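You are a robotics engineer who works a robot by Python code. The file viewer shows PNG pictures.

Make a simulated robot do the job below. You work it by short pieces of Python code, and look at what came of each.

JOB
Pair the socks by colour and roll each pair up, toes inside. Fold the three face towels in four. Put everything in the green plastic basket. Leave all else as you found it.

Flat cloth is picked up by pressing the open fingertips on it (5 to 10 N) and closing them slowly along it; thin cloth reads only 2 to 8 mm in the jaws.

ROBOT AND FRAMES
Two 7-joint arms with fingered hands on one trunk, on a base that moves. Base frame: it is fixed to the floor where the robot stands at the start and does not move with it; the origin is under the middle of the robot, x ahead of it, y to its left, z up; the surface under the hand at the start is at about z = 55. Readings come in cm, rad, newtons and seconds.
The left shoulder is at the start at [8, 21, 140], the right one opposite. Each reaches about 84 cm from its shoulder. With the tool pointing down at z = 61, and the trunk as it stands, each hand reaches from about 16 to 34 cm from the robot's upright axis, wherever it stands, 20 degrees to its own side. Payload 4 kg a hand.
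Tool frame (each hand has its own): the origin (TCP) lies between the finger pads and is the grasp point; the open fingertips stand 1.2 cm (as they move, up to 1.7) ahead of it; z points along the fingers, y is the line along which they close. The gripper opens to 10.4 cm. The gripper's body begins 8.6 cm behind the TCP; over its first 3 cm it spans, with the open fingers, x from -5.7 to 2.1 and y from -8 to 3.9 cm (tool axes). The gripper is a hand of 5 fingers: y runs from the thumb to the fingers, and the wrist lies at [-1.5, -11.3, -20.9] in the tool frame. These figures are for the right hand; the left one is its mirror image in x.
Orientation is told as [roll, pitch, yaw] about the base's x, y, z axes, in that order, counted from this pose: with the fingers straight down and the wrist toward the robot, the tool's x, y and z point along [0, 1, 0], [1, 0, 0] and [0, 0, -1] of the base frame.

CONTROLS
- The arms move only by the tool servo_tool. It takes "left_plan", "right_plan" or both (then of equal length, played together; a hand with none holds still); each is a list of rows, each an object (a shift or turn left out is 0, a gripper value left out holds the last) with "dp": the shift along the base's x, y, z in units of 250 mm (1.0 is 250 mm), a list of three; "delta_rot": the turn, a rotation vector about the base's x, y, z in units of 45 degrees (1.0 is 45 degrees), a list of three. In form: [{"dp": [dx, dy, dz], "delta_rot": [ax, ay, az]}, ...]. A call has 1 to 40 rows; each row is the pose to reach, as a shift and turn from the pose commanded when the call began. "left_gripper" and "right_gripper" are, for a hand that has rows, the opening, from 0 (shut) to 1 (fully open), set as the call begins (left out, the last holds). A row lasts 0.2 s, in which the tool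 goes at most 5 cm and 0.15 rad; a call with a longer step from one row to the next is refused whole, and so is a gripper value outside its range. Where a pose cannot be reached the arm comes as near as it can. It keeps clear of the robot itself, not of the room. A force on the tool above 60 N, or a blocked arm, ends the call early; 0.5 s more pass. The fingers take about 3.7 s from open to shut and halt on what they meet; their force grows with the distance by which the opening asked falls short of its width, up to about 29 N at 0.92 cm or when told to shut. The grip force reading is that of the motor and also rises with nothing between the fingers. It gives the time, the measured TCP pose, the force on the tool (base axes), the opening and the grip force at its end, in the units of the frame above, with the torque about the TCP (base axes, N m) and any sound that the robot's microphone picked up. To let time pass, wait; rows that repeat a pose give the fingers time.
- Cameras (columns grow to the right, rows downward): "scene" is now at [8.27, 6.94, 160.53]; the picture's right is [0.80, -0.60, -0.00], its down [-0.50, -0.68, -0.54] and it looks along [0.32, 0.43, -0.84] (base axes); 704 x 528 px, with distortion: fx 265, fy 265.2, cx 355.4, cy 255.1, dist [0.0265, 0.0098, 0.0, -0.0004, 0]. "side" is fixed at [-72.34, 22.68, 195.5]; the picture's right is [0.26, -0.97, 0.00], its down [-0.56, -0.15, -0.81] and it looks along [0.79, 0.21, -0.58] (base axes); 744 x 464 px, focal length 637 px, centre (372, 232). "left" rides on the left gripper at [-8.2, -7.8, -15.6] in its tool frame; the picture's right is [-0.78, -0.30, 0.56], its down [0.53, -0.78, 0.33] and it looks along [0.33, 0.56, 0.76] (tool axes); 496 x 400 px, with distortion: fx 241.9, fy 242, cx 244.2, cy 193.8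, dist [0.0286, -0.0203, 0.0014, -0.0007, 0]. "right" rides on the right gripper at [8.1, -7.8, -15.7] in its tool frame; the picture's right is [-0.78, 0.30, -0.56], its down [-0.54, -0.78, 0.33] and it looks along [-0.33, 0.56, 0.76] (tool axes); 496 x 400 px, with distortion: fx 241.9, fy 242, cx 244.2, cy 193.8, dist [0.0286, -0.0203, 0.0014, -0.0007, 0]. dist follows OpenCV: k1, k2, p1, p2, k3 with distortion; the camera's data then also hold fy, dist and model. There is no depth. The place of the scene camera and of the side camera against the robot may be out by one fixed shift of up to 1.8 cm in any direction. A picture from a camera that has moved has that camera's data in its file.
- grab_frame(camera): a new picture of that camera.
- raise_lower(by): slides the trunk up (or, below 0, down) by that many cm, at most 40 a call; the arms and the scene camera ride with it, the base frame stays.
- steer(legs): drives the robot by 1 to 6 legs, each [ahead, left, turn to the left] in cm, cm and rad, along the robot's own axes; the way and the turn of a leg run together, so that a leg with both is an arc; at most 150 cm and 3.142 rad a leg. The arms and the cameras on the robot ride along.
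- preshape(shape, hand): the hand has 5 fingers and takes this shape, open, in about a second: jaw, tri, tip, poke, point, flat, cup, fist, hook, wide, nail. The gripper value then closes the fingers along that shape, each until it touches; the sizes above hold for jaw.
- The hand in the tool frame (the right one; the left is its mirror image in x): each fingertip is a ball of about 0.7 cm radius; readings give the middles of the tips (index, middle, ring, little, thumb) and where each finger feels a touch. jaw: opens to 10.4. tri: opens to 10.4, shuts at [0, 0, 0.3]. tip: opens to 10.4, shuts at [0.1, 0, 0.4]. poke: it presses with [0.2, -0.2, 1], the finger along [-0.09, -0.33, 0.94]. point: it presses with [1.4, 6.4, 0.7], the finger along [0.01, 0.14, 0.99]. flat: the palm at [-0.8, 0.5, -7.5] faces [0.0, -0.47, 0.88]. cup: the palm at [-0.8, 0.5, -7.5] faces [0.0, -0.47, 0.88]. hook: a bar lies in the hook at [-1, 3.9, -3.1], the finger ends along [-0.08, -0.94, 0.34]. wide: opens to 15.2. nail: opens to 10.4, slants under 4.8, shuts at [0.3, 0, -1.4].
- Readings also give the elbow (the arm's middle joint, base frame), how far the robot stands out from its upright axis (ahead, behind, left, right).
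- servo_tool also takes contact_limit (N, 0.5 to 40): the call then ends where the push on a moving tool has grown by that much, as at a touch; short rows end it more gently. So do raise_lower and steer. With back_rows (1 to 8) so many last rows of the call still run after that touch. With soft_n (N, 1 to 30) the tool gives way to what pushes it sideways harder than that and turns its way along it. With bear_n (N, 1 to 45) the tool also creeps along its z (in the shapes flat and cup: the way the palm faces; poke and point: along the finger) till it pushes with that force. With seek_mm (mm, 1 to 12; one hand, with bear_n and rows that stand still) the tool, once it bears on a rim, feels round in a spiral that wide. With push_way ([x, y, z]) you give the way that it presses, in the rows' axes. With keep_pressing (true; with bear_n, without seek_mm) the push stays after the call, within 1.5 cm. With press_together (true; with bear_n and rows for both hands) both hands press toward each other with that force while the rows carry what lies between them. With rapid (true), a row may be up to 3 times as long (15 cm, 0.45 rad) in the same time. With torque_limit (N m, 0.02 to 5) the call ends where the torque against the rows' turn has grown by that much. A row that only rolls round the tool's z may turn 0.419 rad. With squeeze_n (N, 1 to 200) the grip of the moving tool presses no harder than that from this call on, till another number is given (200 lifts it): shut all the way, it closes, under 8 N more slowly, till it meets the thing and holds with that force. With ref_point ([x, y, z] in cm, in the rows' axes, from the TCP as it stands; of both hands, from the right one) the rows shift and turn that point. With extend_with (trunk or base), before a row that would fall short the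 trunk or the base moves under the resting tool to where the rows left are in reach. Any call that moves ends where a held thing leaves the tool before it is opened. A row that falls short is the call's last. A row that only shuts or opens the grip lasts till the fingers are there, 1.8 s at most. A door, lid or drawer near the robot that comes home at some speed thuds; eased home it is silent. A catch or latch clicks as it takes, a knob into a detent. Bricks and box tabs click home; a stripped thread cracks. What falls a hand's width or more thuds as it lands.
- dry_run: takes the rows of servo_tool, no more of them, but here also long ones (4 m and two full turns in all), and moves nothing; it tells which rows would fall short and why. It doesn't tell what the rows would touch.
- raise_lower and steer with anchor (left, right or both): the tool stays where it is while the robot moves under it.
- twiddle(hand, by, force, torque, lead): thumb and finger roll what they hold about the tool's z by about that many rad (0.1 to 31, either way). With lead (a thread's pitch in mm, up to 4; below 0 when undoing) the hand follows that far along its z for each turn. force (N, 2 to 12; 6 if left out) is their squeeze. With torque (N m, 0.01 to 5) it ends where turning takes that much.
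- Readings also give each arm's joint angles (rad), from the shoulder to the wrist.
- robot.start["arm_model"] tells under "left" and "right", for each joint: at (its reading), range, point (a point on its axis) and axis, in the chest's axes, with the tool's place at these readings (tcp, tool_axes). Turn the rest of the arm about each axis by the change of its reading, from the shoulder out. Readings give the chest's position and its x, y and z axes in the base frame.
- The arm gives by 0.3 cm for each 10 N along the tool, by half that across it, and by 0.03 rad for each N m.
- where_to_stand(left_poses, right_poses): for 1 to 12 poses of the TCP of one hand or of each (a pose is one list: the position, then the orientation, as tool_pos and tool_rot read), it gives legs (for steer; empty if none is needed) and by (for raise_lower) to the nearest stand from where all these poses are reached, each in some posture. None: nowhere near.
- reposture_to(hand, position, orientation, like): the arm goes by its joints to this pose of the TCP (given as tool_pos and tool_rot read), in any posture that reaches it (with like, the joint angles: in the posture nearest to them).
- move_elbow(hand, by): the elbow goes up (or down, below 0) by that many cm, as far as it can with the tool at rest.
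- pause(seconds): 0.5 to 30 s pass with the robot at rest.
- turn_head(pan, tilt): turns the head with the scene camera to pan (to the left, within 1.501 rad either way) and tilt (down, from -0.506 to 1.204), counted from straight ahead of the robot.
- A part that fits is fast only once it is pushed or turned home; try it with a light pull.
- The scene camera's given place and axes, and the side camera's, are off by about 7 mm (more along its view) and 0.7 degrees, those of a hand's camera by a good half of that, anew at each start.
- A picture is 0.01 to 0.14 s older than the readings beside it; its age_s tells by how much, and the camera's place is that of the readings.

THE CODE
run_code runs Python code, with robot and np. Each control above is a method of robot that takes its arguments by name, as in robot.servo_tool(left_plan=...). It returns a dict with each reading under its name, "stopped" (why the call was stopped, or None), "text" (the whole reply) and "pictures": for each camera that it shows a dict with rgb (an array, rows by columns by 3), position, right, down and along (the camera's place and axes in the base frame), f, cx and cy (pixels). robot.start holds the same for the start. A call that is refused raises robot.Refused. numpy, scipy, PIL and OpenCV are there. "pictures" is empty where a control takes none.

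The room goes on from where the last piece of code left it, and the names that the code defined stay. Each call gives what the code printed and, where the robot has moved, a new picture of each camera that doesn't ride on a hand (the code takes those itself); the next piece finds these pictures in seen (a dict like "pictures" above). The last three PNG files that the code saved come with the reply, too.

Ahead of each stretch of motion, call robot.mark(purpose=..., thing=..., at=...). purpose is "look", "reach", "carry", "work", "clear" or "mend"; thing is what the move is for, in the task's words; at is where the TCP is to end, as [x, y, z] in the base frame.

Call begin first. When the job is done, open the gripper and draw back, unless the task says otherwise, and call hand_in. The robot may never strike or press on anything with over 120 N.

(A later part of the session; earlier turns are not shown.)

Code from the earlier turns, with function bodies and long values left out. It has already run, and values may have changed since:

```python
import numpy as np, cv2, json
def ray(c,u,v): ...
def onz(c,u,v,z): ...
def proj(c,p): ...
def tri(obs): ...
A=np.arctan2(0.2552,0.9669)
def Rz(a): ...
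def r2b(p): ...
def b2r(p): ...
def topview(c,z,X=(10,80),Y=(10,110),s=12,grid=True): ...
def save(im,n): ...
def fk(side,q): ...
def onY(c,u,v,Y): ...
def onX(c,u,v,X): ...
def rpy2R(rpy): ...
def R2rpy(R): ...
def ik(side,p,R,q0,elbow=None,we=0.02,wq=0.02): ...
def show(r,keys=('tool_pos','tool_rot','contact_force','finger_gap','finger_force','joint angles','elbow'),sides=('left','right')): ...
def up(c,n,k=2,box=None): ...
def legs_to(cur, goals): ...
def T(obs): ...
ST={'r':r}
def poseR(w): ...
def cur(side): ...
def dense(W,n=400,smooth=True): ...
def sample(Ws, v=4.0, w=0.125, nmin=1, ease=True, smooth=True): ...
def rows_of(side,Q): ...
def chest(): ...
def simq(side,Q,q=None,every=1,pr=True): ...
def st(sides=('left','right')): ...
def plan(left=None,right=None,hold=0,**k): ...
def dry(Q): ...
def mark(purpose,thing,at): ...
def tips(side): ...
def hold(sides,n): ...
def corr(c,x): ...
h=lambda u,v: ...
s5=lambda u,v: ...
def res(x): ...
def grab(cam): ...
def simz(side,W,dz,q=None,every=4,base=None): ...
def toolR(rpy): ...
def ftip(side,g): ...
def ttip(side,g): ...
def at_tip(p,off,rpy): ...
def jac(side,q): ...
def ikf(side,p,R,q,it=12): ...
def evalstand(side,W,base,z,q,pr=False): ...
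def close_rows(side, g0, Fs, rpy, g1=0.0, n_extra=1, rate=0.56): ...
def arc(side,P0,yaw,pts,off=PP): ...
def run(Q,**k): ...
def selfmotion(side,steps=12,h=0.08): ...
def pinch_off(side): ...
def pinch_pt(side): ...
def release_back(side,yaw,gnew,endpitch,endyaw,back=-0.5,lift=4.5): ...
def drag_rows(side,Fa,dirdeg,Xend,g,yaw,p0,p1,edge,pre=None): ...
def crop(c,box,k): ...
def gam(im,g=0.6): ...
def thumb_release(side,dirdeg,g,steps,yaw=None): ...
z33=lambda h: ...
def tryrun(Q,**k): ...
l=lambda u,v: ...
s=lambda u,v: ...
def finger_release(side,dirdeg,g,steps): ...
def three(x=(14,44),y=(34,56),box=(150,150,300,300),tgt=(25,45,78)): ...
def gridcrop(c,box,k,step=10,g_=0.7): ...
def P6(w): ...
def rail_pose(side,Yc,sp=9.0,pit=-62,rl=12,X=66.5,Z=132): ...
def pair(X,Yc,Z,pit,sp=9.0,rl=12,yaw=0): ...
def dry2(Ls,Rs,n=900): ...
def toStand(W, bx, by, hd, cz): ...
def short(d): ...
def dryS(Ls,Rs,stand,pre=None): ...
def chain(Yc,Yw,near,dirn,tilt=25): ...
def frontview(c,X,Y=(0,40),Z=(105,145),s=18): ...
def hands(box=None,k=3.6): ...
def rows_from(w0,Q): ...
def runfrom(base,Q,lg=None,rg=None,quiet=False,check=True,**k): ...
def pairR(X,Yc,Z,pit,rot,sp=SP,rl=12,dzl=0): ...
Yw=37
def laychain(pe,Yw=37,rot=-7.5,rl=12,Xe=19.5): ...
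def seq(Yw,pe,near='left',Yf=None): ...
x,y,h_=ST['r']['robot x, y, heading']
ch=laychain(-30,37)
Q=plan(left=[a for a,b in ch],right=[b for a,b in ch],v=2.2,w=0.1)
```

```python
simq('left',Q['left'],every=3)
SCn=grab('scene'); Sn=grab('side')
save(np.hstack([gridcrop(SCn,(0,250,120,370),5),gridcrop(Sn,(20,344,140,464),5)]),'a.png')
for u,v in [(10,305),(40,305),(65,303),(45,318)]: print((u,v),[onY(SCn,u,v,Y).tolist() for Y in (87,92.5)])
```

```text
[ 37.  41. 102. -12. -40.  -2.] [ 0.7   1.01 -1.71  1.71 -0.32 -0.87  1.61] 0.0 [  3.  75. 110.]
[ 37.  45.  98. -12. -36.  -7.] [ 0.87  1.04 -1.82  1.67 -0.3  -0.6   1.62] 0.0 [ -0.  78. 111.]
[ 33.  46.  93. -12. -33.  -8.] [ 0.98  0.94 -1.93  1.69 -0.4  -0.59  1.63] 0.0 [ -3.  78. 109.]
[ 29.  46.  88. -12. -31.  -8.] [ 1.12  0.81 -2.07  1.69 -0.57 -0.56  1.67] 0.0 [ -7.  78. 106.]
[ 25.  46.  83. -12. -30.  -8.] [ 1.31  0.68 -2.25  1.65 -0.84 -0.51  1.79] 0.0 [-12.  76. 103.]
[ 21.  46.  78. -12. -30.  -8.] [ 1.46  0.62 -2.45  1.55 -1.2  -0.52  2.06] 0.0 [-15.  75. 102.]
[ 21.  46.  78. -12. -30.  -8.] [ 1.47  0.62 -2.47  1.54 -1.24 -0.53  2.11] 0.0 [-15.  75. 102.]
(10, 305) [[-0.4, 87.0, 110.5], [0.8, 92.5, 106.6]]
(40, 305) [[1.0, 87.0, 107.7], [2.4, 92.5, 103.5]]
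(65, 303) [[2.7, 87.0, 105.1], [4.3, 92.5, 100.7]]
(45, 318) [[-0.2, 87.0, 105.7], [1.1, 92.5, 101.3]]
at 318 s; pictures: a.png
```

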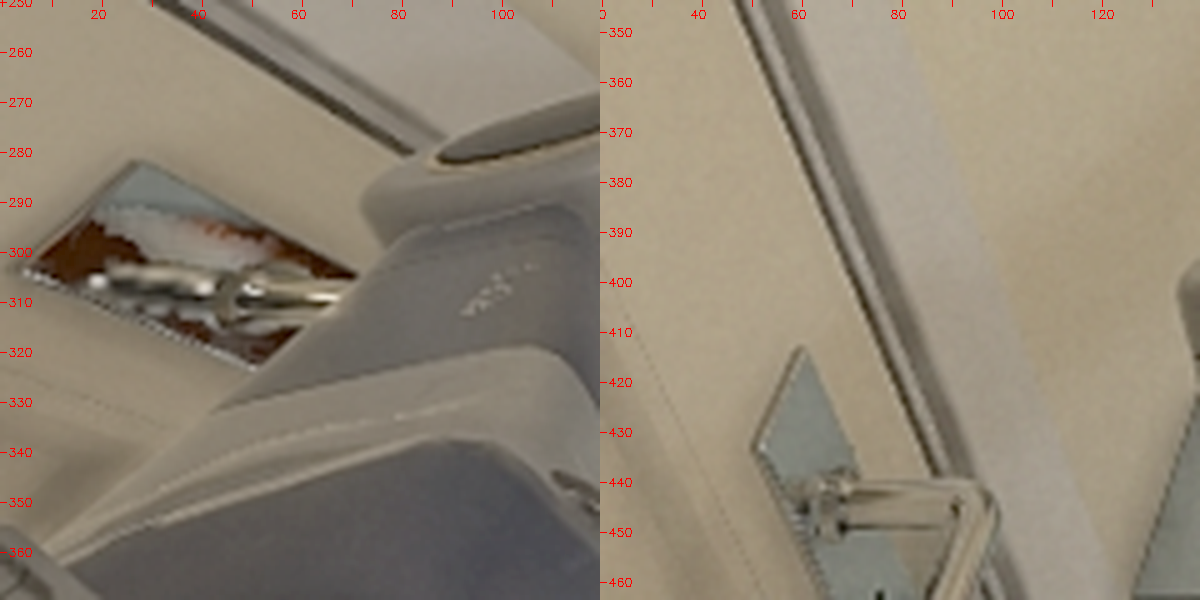

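```python
mark('carry','beige towel',ch[-1][1])
r=tryrun(Q,lg=0,rg=0,squeeze_n=14)
def tv(X=(12,52),Y=(14,64),s=20,z=76.6,cam='scene',g_=0.75): return gam(topview(grab(cam),z,X=X,Y=Y,s=s),g_)
save(tv(),'a.png')
save(np.hstack([tv(cam='left',s=16),tv(cam='right',s=16)]),'b.png')
```

```text
t 323.6 stopped: None chest z 125.91
  left [20.5, 45.6, 78.0, -12.3, -30.3, -7.3] F [0.0, -0.3, 4.0] gap 0.49 gf 13.8 q [1.56, 0.58, -2.49, 1.54, -1.27, -0.48, 2.07] elb [-17.0, 75.0, 102.0]
  right [18.3, 28.4, 77.7, 11.8, -30.1, -7.3] F [1.5, 0.0, 0.9] gap 0.58 gf 13.7 q [0.11, -0.41, -0.43, 1.55, -1.72, -0.29, 1.86] elb [-29.0, 15.0, 99.0]
at 324 s; pictures: scene, side, a.png, b.png
```

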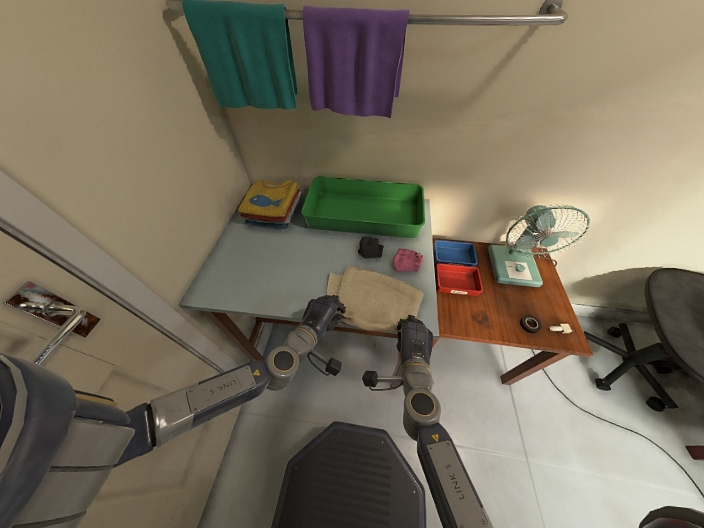

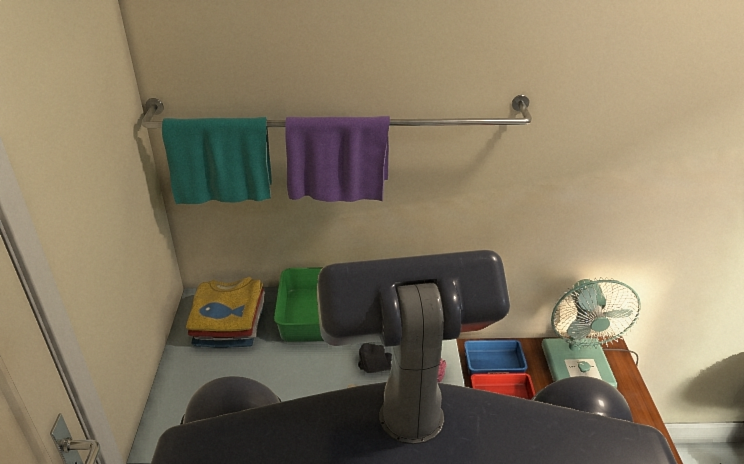

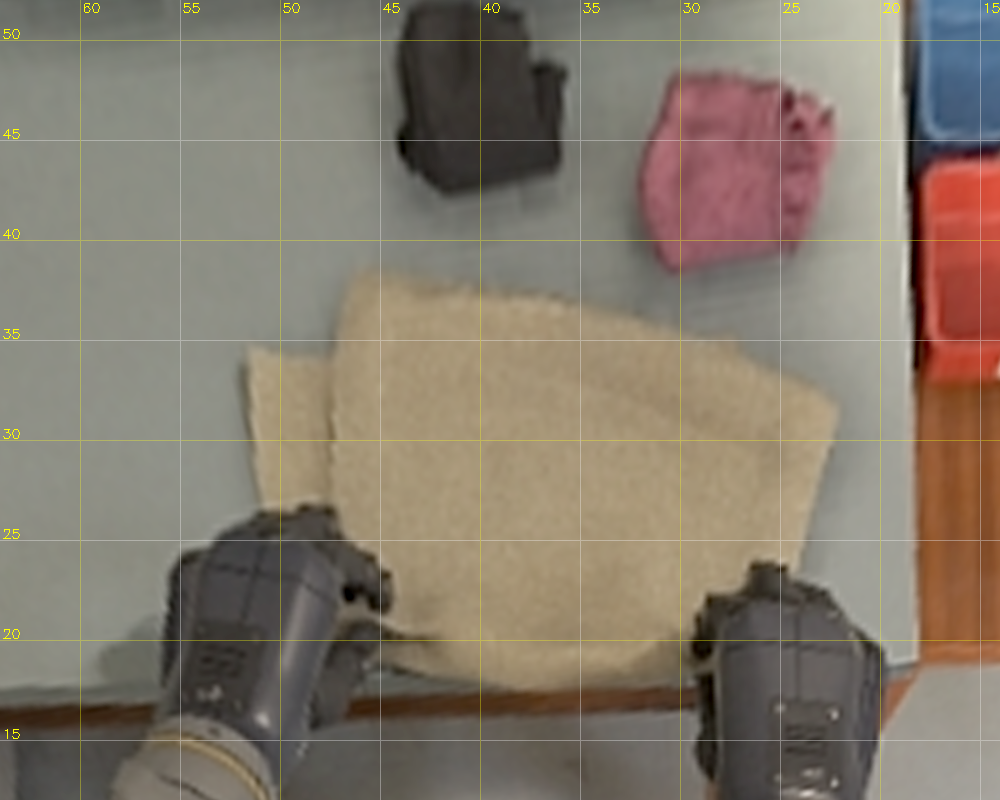

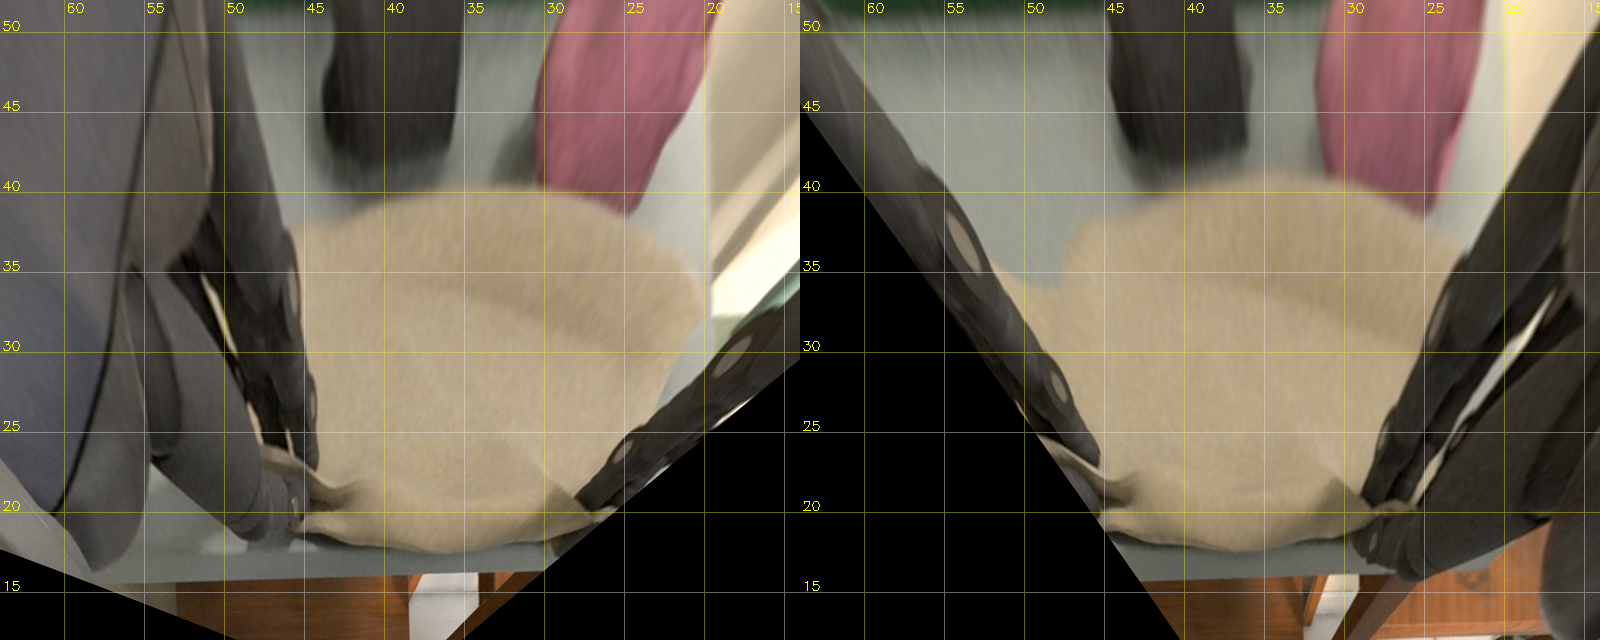

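```python
Rn=grab('right'); Ln=grab('left'); SCn=grab('scene')
save(gridcrop(SCn,(315,245,445,345),10,g_=0.8),'a.png')
save(np.hstack([gam(crop(Ln,(220,60,496,330),3),0.8),gam(crop(Rn,(0,60,276,330),3),0.8)]),'b.png')
print(b2r(Ln['position']),b2r(Rn['position']),b2r(SCn['position']))
```

```text
[ 5.08398515 43.0449941  88.99488705] [ 4.11288294 35.27983759 88.29156893] [-12.19678661  36.46022328 146.13952761]
at 324 s; pictures: a.png, b.png
```

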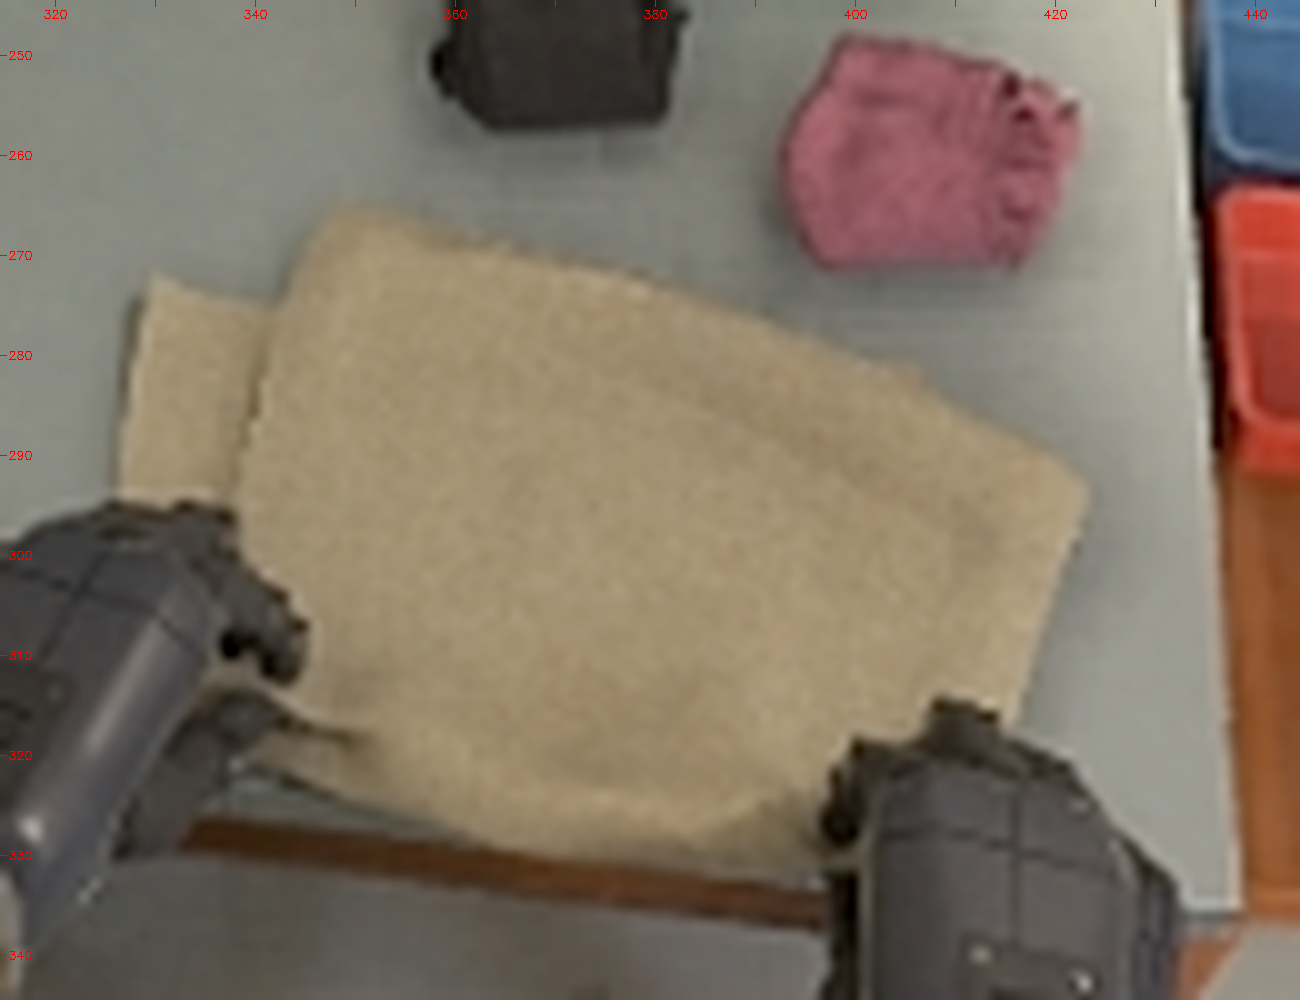

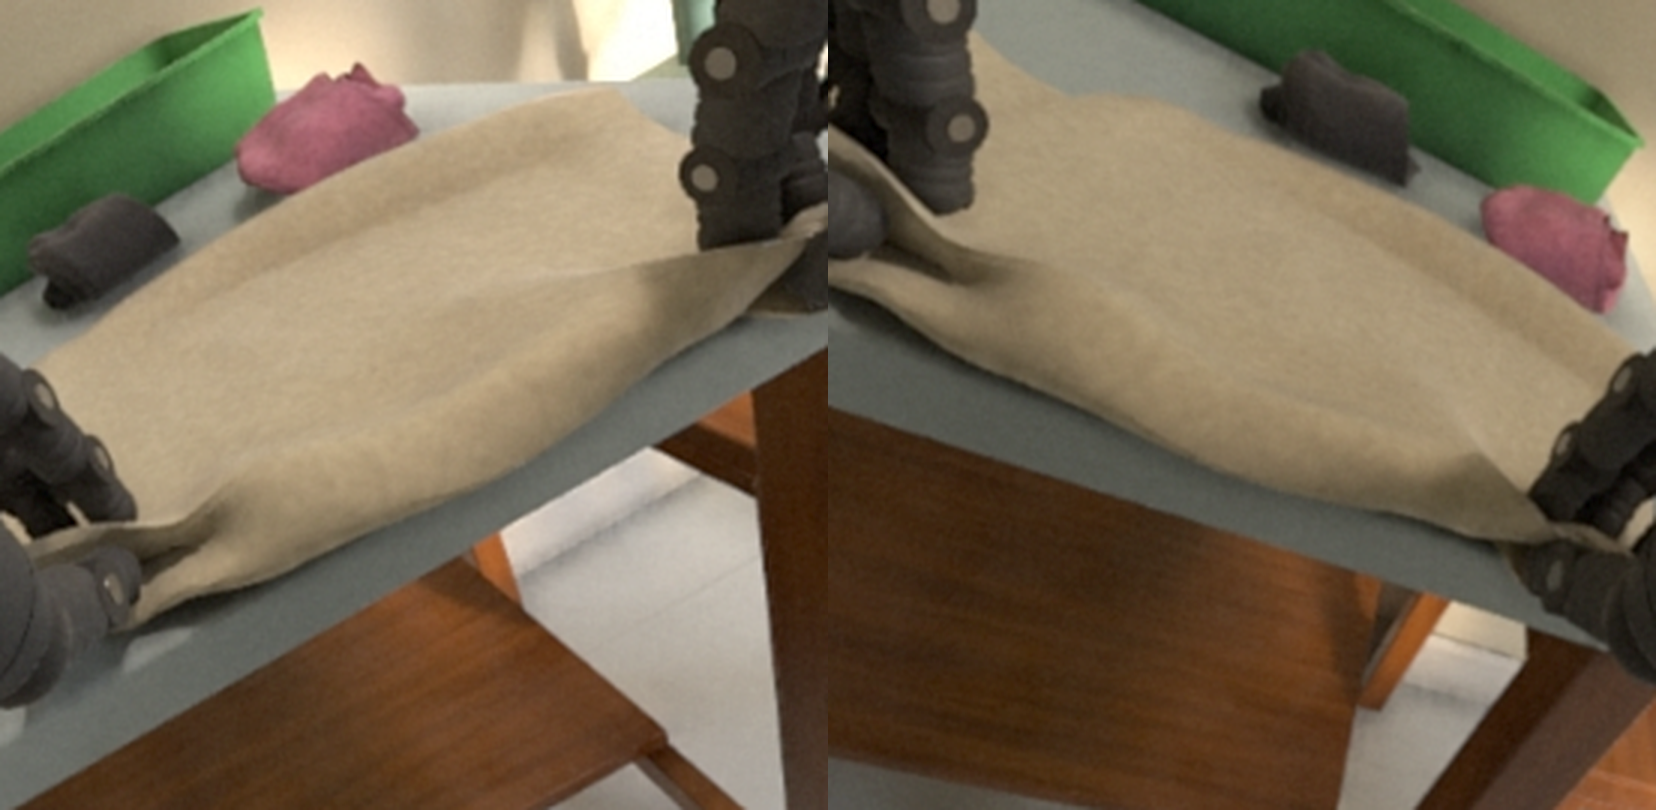

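```python
ch=[pairR(21.5,Yw,81,-30,-7.5),pairR(28,Yw,89,-32,-7.5),pairR(35,Yw,98,-36,-7.5),pairR(41,Yw,104,-40,-7.5),pairR(44,Yw,104,-40,-7.5)]
Q=plan(left=[a for a,b in ch],right=[b for a,b in ch],v=3.0,w=0.1)
mark('mend','beige towel',ch[-1][1])
r=tryrun(Q,lg=0,rg=0,squeeze_n=14)
Rn=grab('right'); Ln=grab('left'); SCn=grab('scene'); Sn=grab('side')
save(np.hstack([gam(crop(Ln,(0,0,496,400),1.7),0.7),gam(crop(Rn,(0,0,496,400),1.7),0.7)]),'a.png')
save(np.hstack([gridcrop(SCn,(300,165,460,285),5,g_=0.7),gridcrop(Sn,(320,280,480,400),5,g_=0.7)]),'b.png')
```

```text
t 327.5 stopped: None chest z 125.92
  left [45.1, 45.6, 103.7, -11.6, -39.6, -7.9] F [-2.1, -0.1, -1.6] gap 0.44 gf 14.0 q [0.7, 1.2, -1.65, 1.45, -0.12, -0.48, 1.57] elb [4.0, 77.0, 115.0]
  right [42.9, 28.5, 103.9, 12.3, -40.0, -7.7] F [0.4, -0.9, -1.3] gap 0.56 gf 14.0 q [0.03, 0.46, -0.42, 1.57, -0.4, -0.74, 0.72] elb [-4.0, 14.0, 98.0]
at 328 s; pictures: scene, side, a.png, b.png
```

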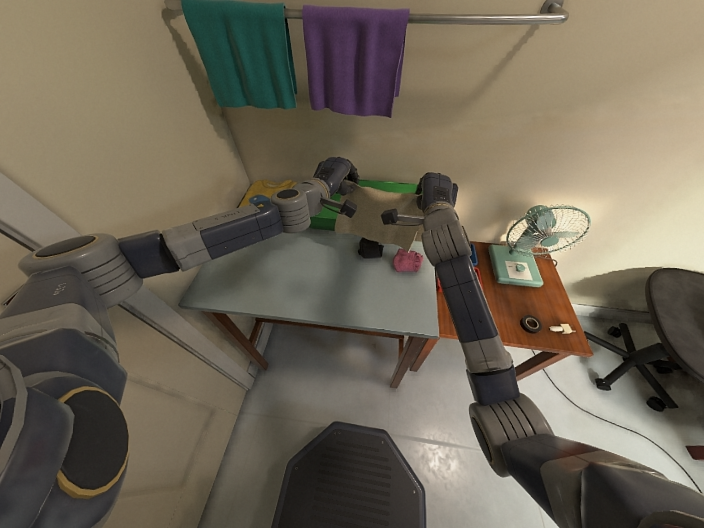

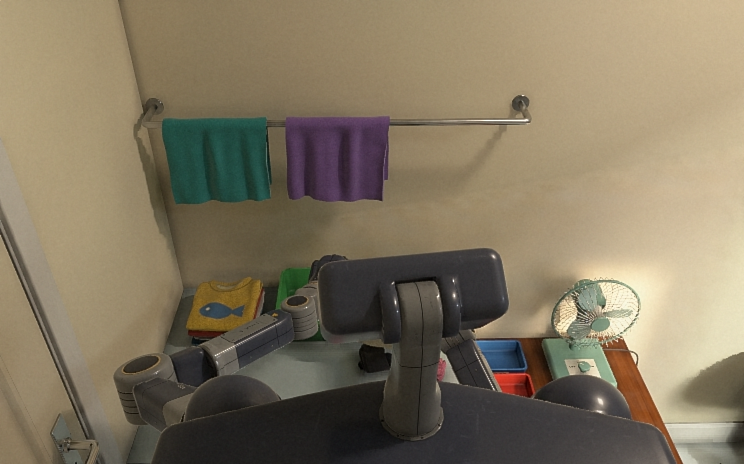

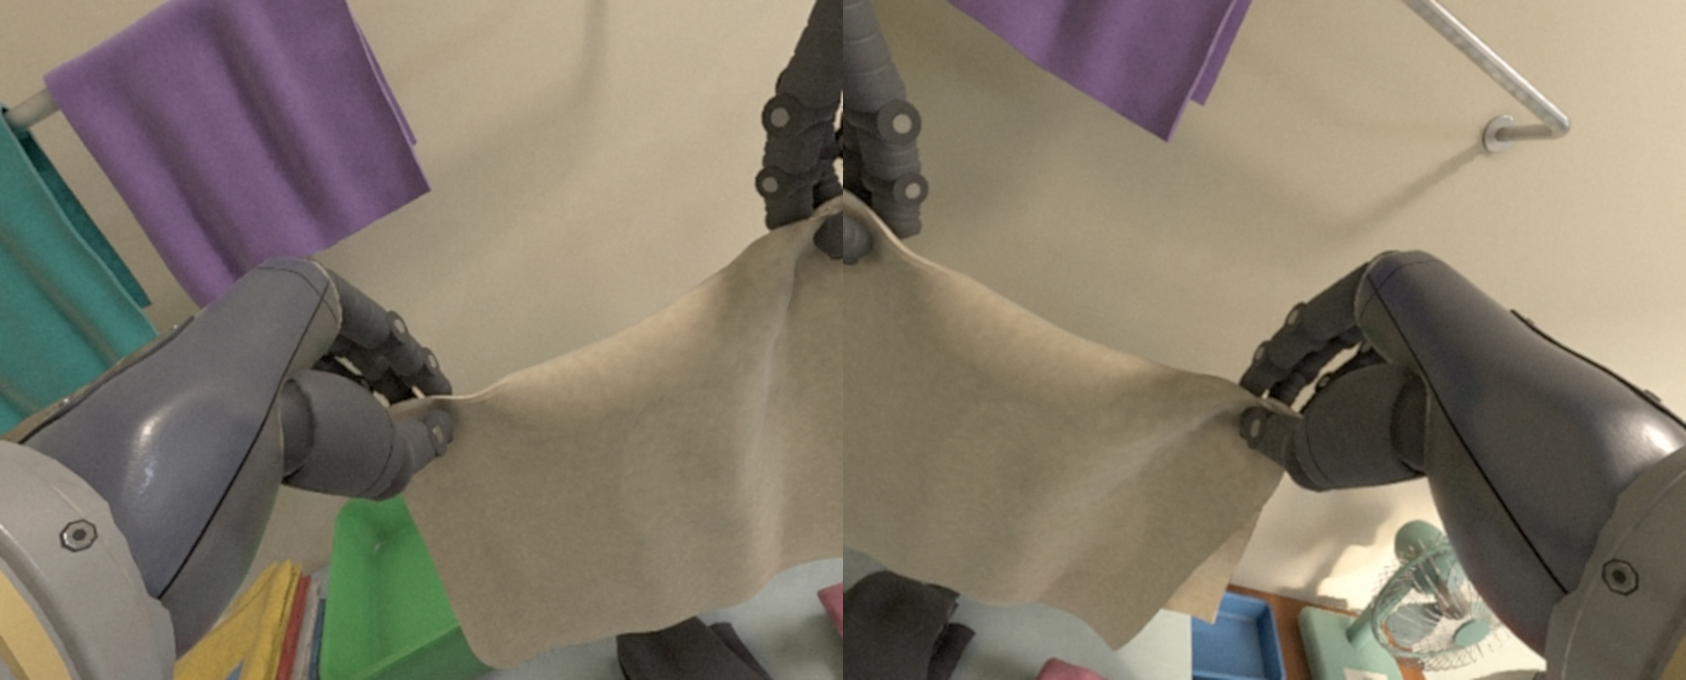

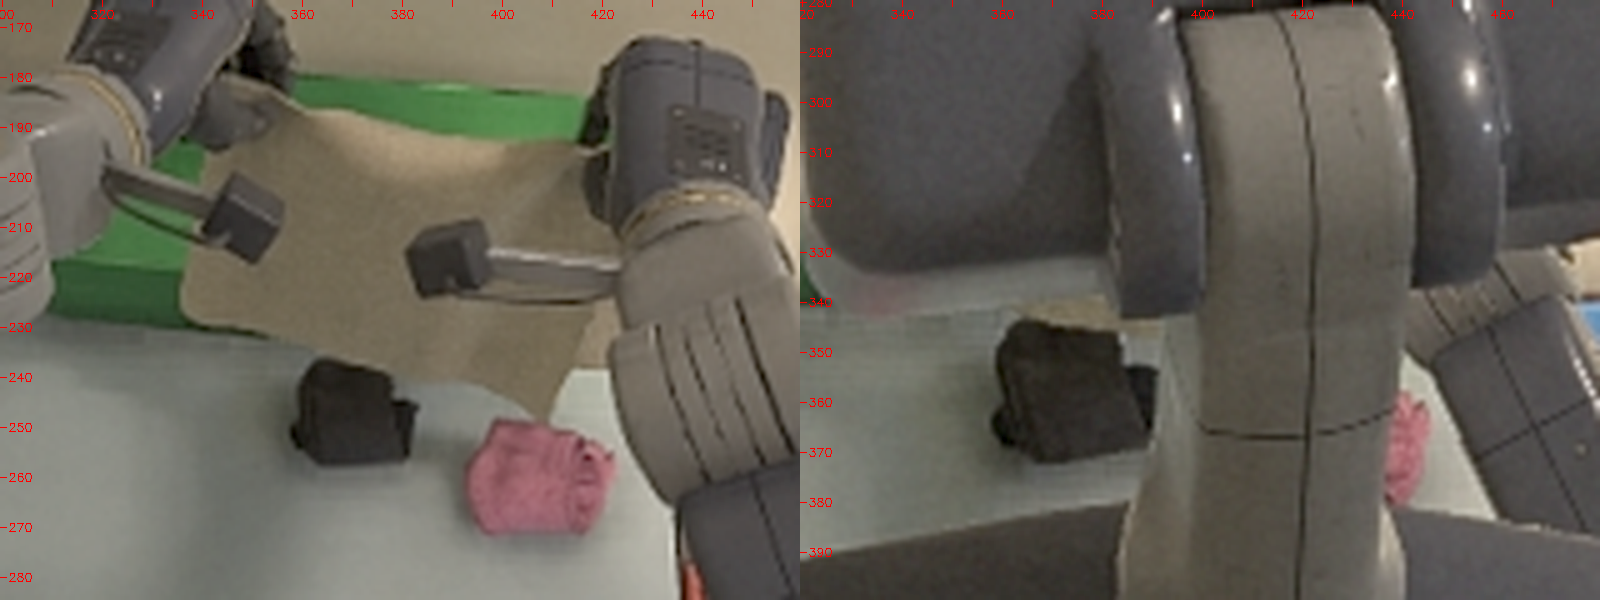

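```python
save(np.hstack([gridcrop(Sn,(435,310,495,360),14,g_=0.7),gridcrop(Rn,(140,300,260,400),7,g_=0.7)]),'a.png')
for nm,(u,v) in (('backR',(219,366)),('frontR',(161,382))):
    for X in (40,42,44,46,48):
        p=onX(Rn,u,v,X); print(nm,p,proj(Sn,r2b(p))[0].round(1),proj(SCn,r2b(p))[0].round(1))
print('frontL',T([(SCn,336,228),(Ln,292,394)]))
```

```text
backR [40.  26.  94.4] [436.1 327. ] [422.4 230.8]
backR [42.  24.6 91.7] [440.8 329.4] [425.4 233. ]
backR [44.  23.1 89. ] [445.8 331.7] [428.6 235. ]
backR [46.  21.7 86.3] [450.1 333.9] [431.2 236.8]
backR [48.  20.2 83.5] [454.6 336.3] [433.8 238.7]
frontR [40.  29.5 91.4] [419.9 336.5] [407.5 236.8]
frontR [42.  28.6 88.2] [422.7 340.1] [409.  239.6]
frontR [44.  27.7 85.1] [425.4 343.4] [410.5 241.9]
frontR [46.  26.8 81.9] [427.9 346.7] [411.8 244.2]
frontR [48.  25.9 78.7] [430.4 349.9] [413.  246.4]
frontL (array([50.7, 52.1, 80.1]), [0.55, 0.55])
at 328 s; pictures: a.png
```

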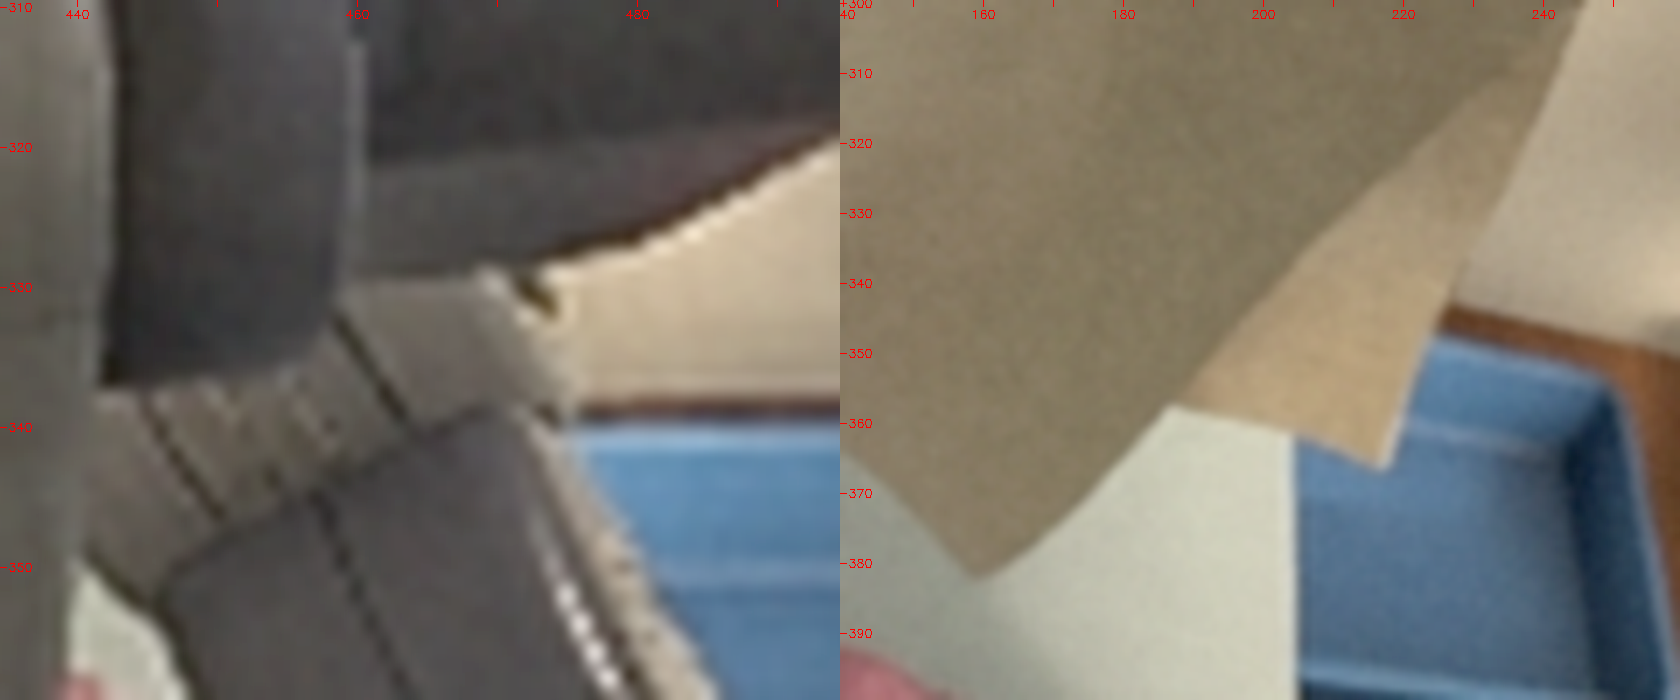

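```python
mark('carry','beige towel',pairR(19.5,Yw,77.5,-30,-7.5)[1])
ST['r']=robot.move_elbow(hand='left',by=-16); st(['left'])
ch=[pairR(43.2,Yw,101,-40,-7.5),pairR(39.8,Yw,97.3,-38,-7.5),pairR(33,Yw,90.8,-35,-7.5),pairR(26,Yw,84,-33,-7.5),pairR(22,Yw,80,-32,-7.5,dzl=0.15),pairR(19.4,Yw,77.6,-32,-7.5,dzl=0.3)]
Q=plan(left=[a for a,b in ch],right=[b for a,b in ch],v=2.6,w=0.1)
print(short(robot.dry_run(**{s+'_plan':rows_of(s,q) for s,q in Q.items()})))
```

```text
t 330.2 stopped: None chest z 125.87
  left [45.2, 45.5, 103.7, -11.7, -39.7, -7.9] F [-0.8, -0.4, -2.6] gap 0.44 gf 14.0 q [0.22, 0.55, -0.42, 1.45, 0.36, -0.6, 0.04] elb [-2.0, 61.0, 99.0]
OK
at 330 s; pictures: scene, side
```

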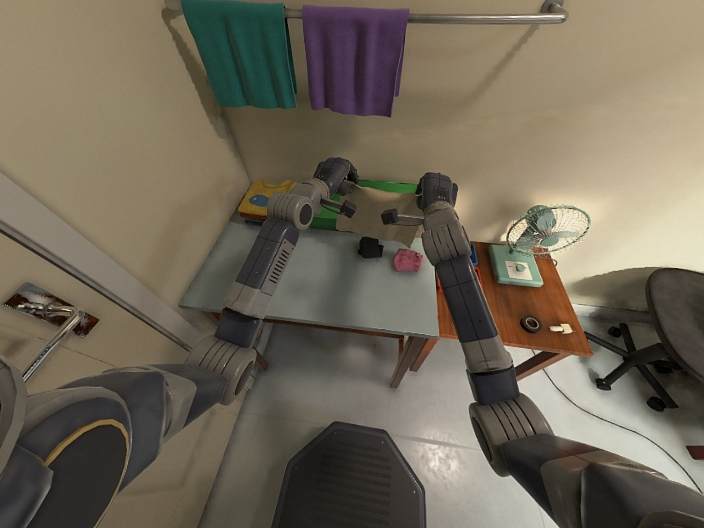

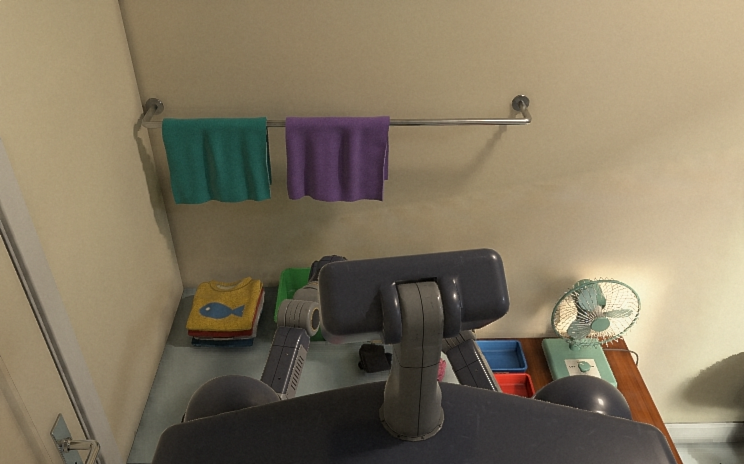

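```python
r=tryrun(Q,lg=0,rg=0,squeeze_n=14)
Rn=grab('right'); Ln=grab('left')
save(tv(),'a.png')
save(np.hstack([gam(crop(Ln,(220,60,496,330),3),0.8),gam(crop(Rn,(0,60,276,330),3),0.8)]),'b.png')
```

```text
t 334.7 stopped: None chest z 125.85
  left [20.5, 45.6, 78.0, -12.1, -31.9, -7.3] F [-0.5, -0.8, 0.0] gap 0.44 gf 14.4 q [0.11, -0.34, -0.17, 1.53, 1.57, -0.22, -1.53] elb [-28.0, 56.0, 98.0]
  right [18.3, 28.4, 77.6, 11.9, -31.8, -7.5] F [0.7, -0.5, 1.1] gap 0.58 gf 13.7 q [0.01, -0.4, -0.38, 1.52, -1.83, -0.34, 2.0] elb [-29.0, 14.0, 99.0]
at 335 s; pictures: scene, side, a.png, b.png
```

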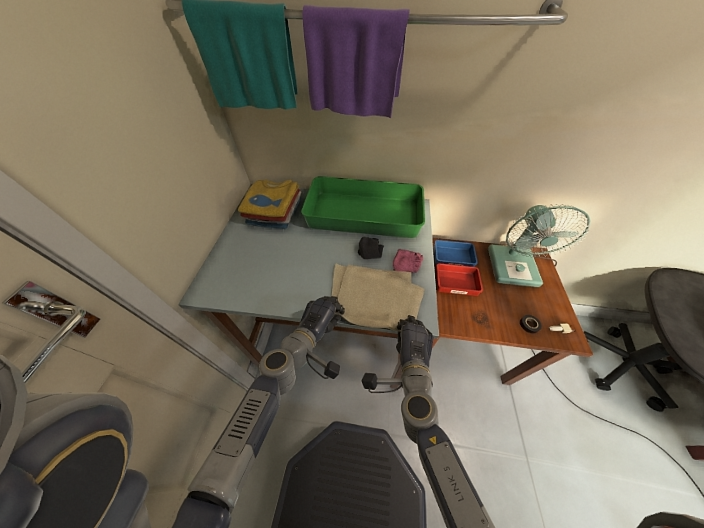

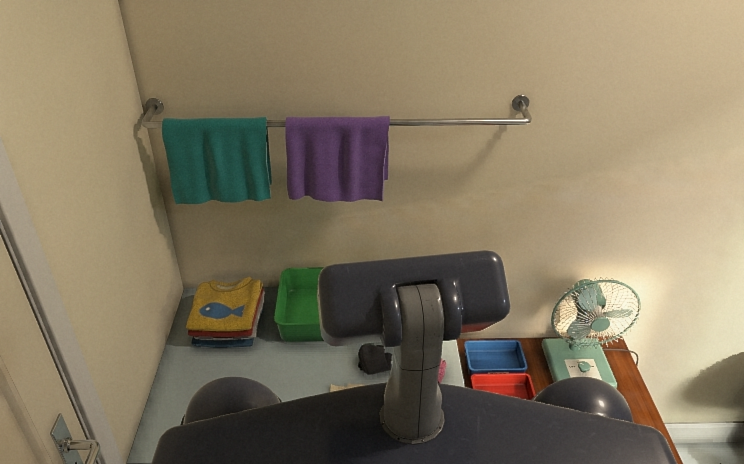

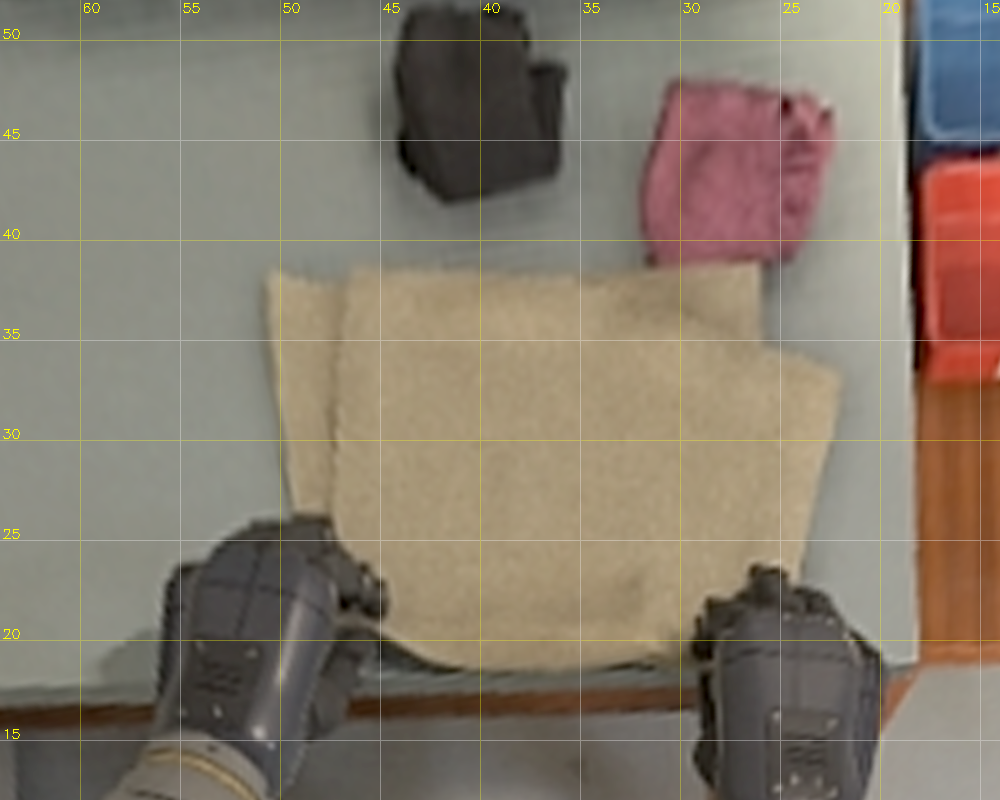

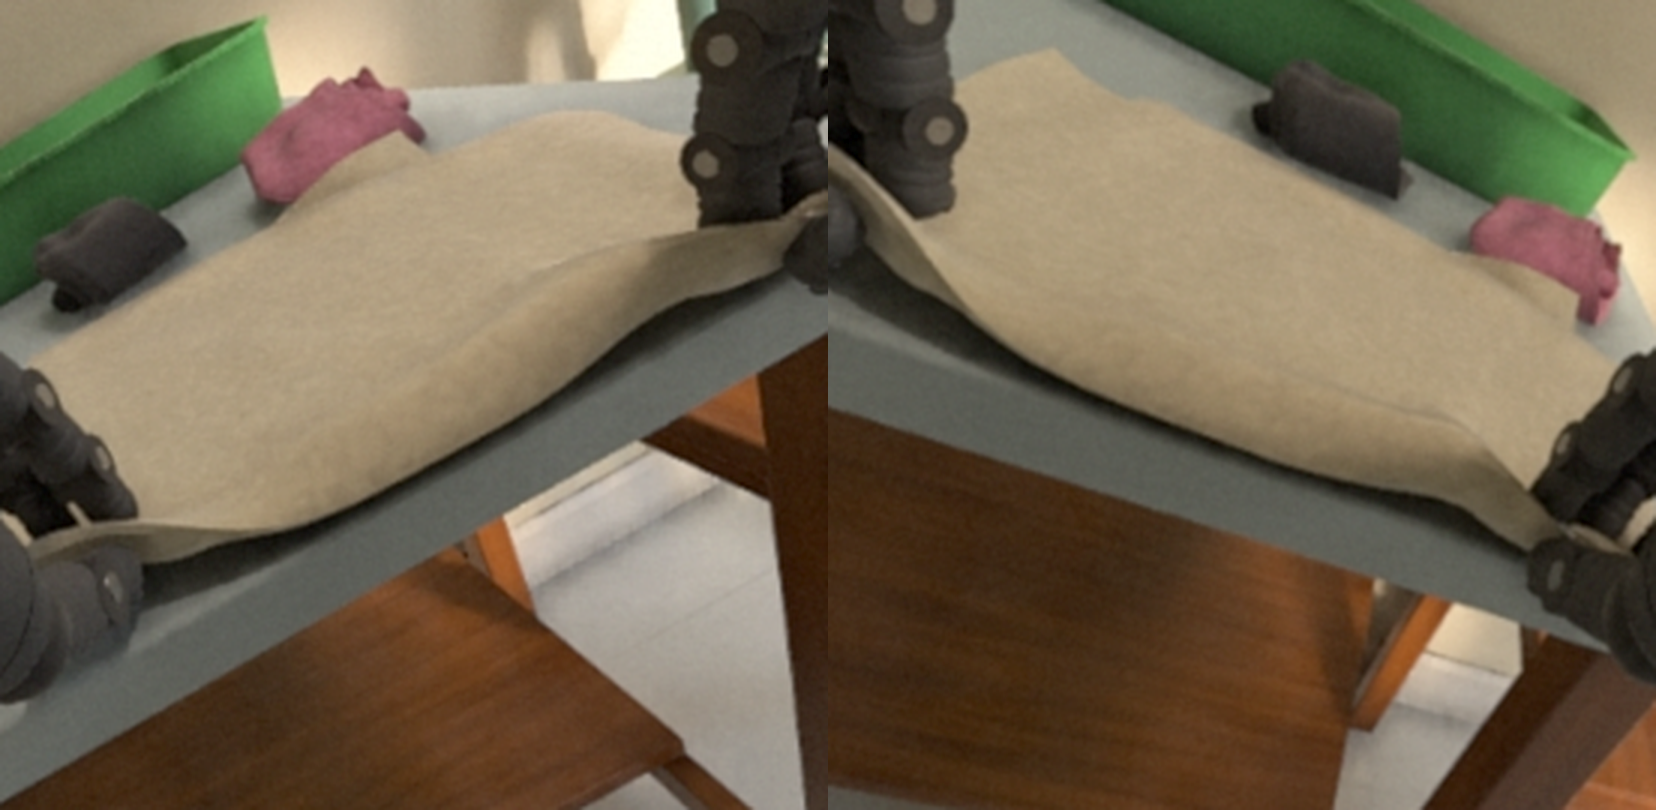

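```python
a,b=pairR(17.2,Yw,77.4,-36,-7.5,dzl=0.3)
mark('carry','beige towel',b)
r=tryrun(plan(left=[a],right=[b],v=1.0),lg=0,rg=0,squeeze_n=14,quiet=True)
def rel_edge(w,n0=3):
    w=np.array(w,float)
    return [w+np.array(d) for d in [[0,0,0,0,0,0]]*n0+[[-0.4,0,0.1,0,0,0],[-1.3,0,0.3,0,0,0],[-2.4,0,0.9,0,1,0],[-3.1,0,2.2,0,3,0],[-2.9,0,4.0,0,6,0]]]
QL=np.array(rel_edge(cur('left'))); QR=np.array(rel_edge(cur('right')))
hl=[29.5,51.2,83,0,5,-84]; hr=[25.5,22.5,83,0,5,78]
Q2=sample({'left':[QL[-1],[20,49,84.5,-6,-13,-38],hl],'right':[QR[-1],[17.5,25.5,84.5,6,-13,26],hr]},v=3.5,w=0.14)
Q={'left':np.vstack([QL,Q2['left']]),'right':np.vstack([QR,Q2['right']])}
mark('reach','beige towel',hr)
r=tryrun(Q,lg=1.7,rg=1.7)
save(tv(),'a.png')
save(np.hstack([tv(cam='left',s=16),tv(cam='right',s=16)]),'b.png')
```

```text
NOT RUN: right hand would fall short: row 17, 18, 19, 20, 21 (row 17: joint 1 at its end (1 is at the shoulder); short by 0.9 cm and 0.087 rad; another posture of the arm reaches the last pose; with extend_with the robot looks for a place from which the rows are in reach)
left fingertips at the last pose, as now bent (base frame): [[15.1, 56.0, 82.4], [16.8, 56.5, 82.5], [18.3, 57.1, 82.9], [19.7, 57.9, 84.1], [15.1, 57.8, 82.8]]
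right fingertips at the last pose, as now bent (base frame): [[18.3, 29.1,
at 336 s; pictures: scene, side, a.png, b.png
```

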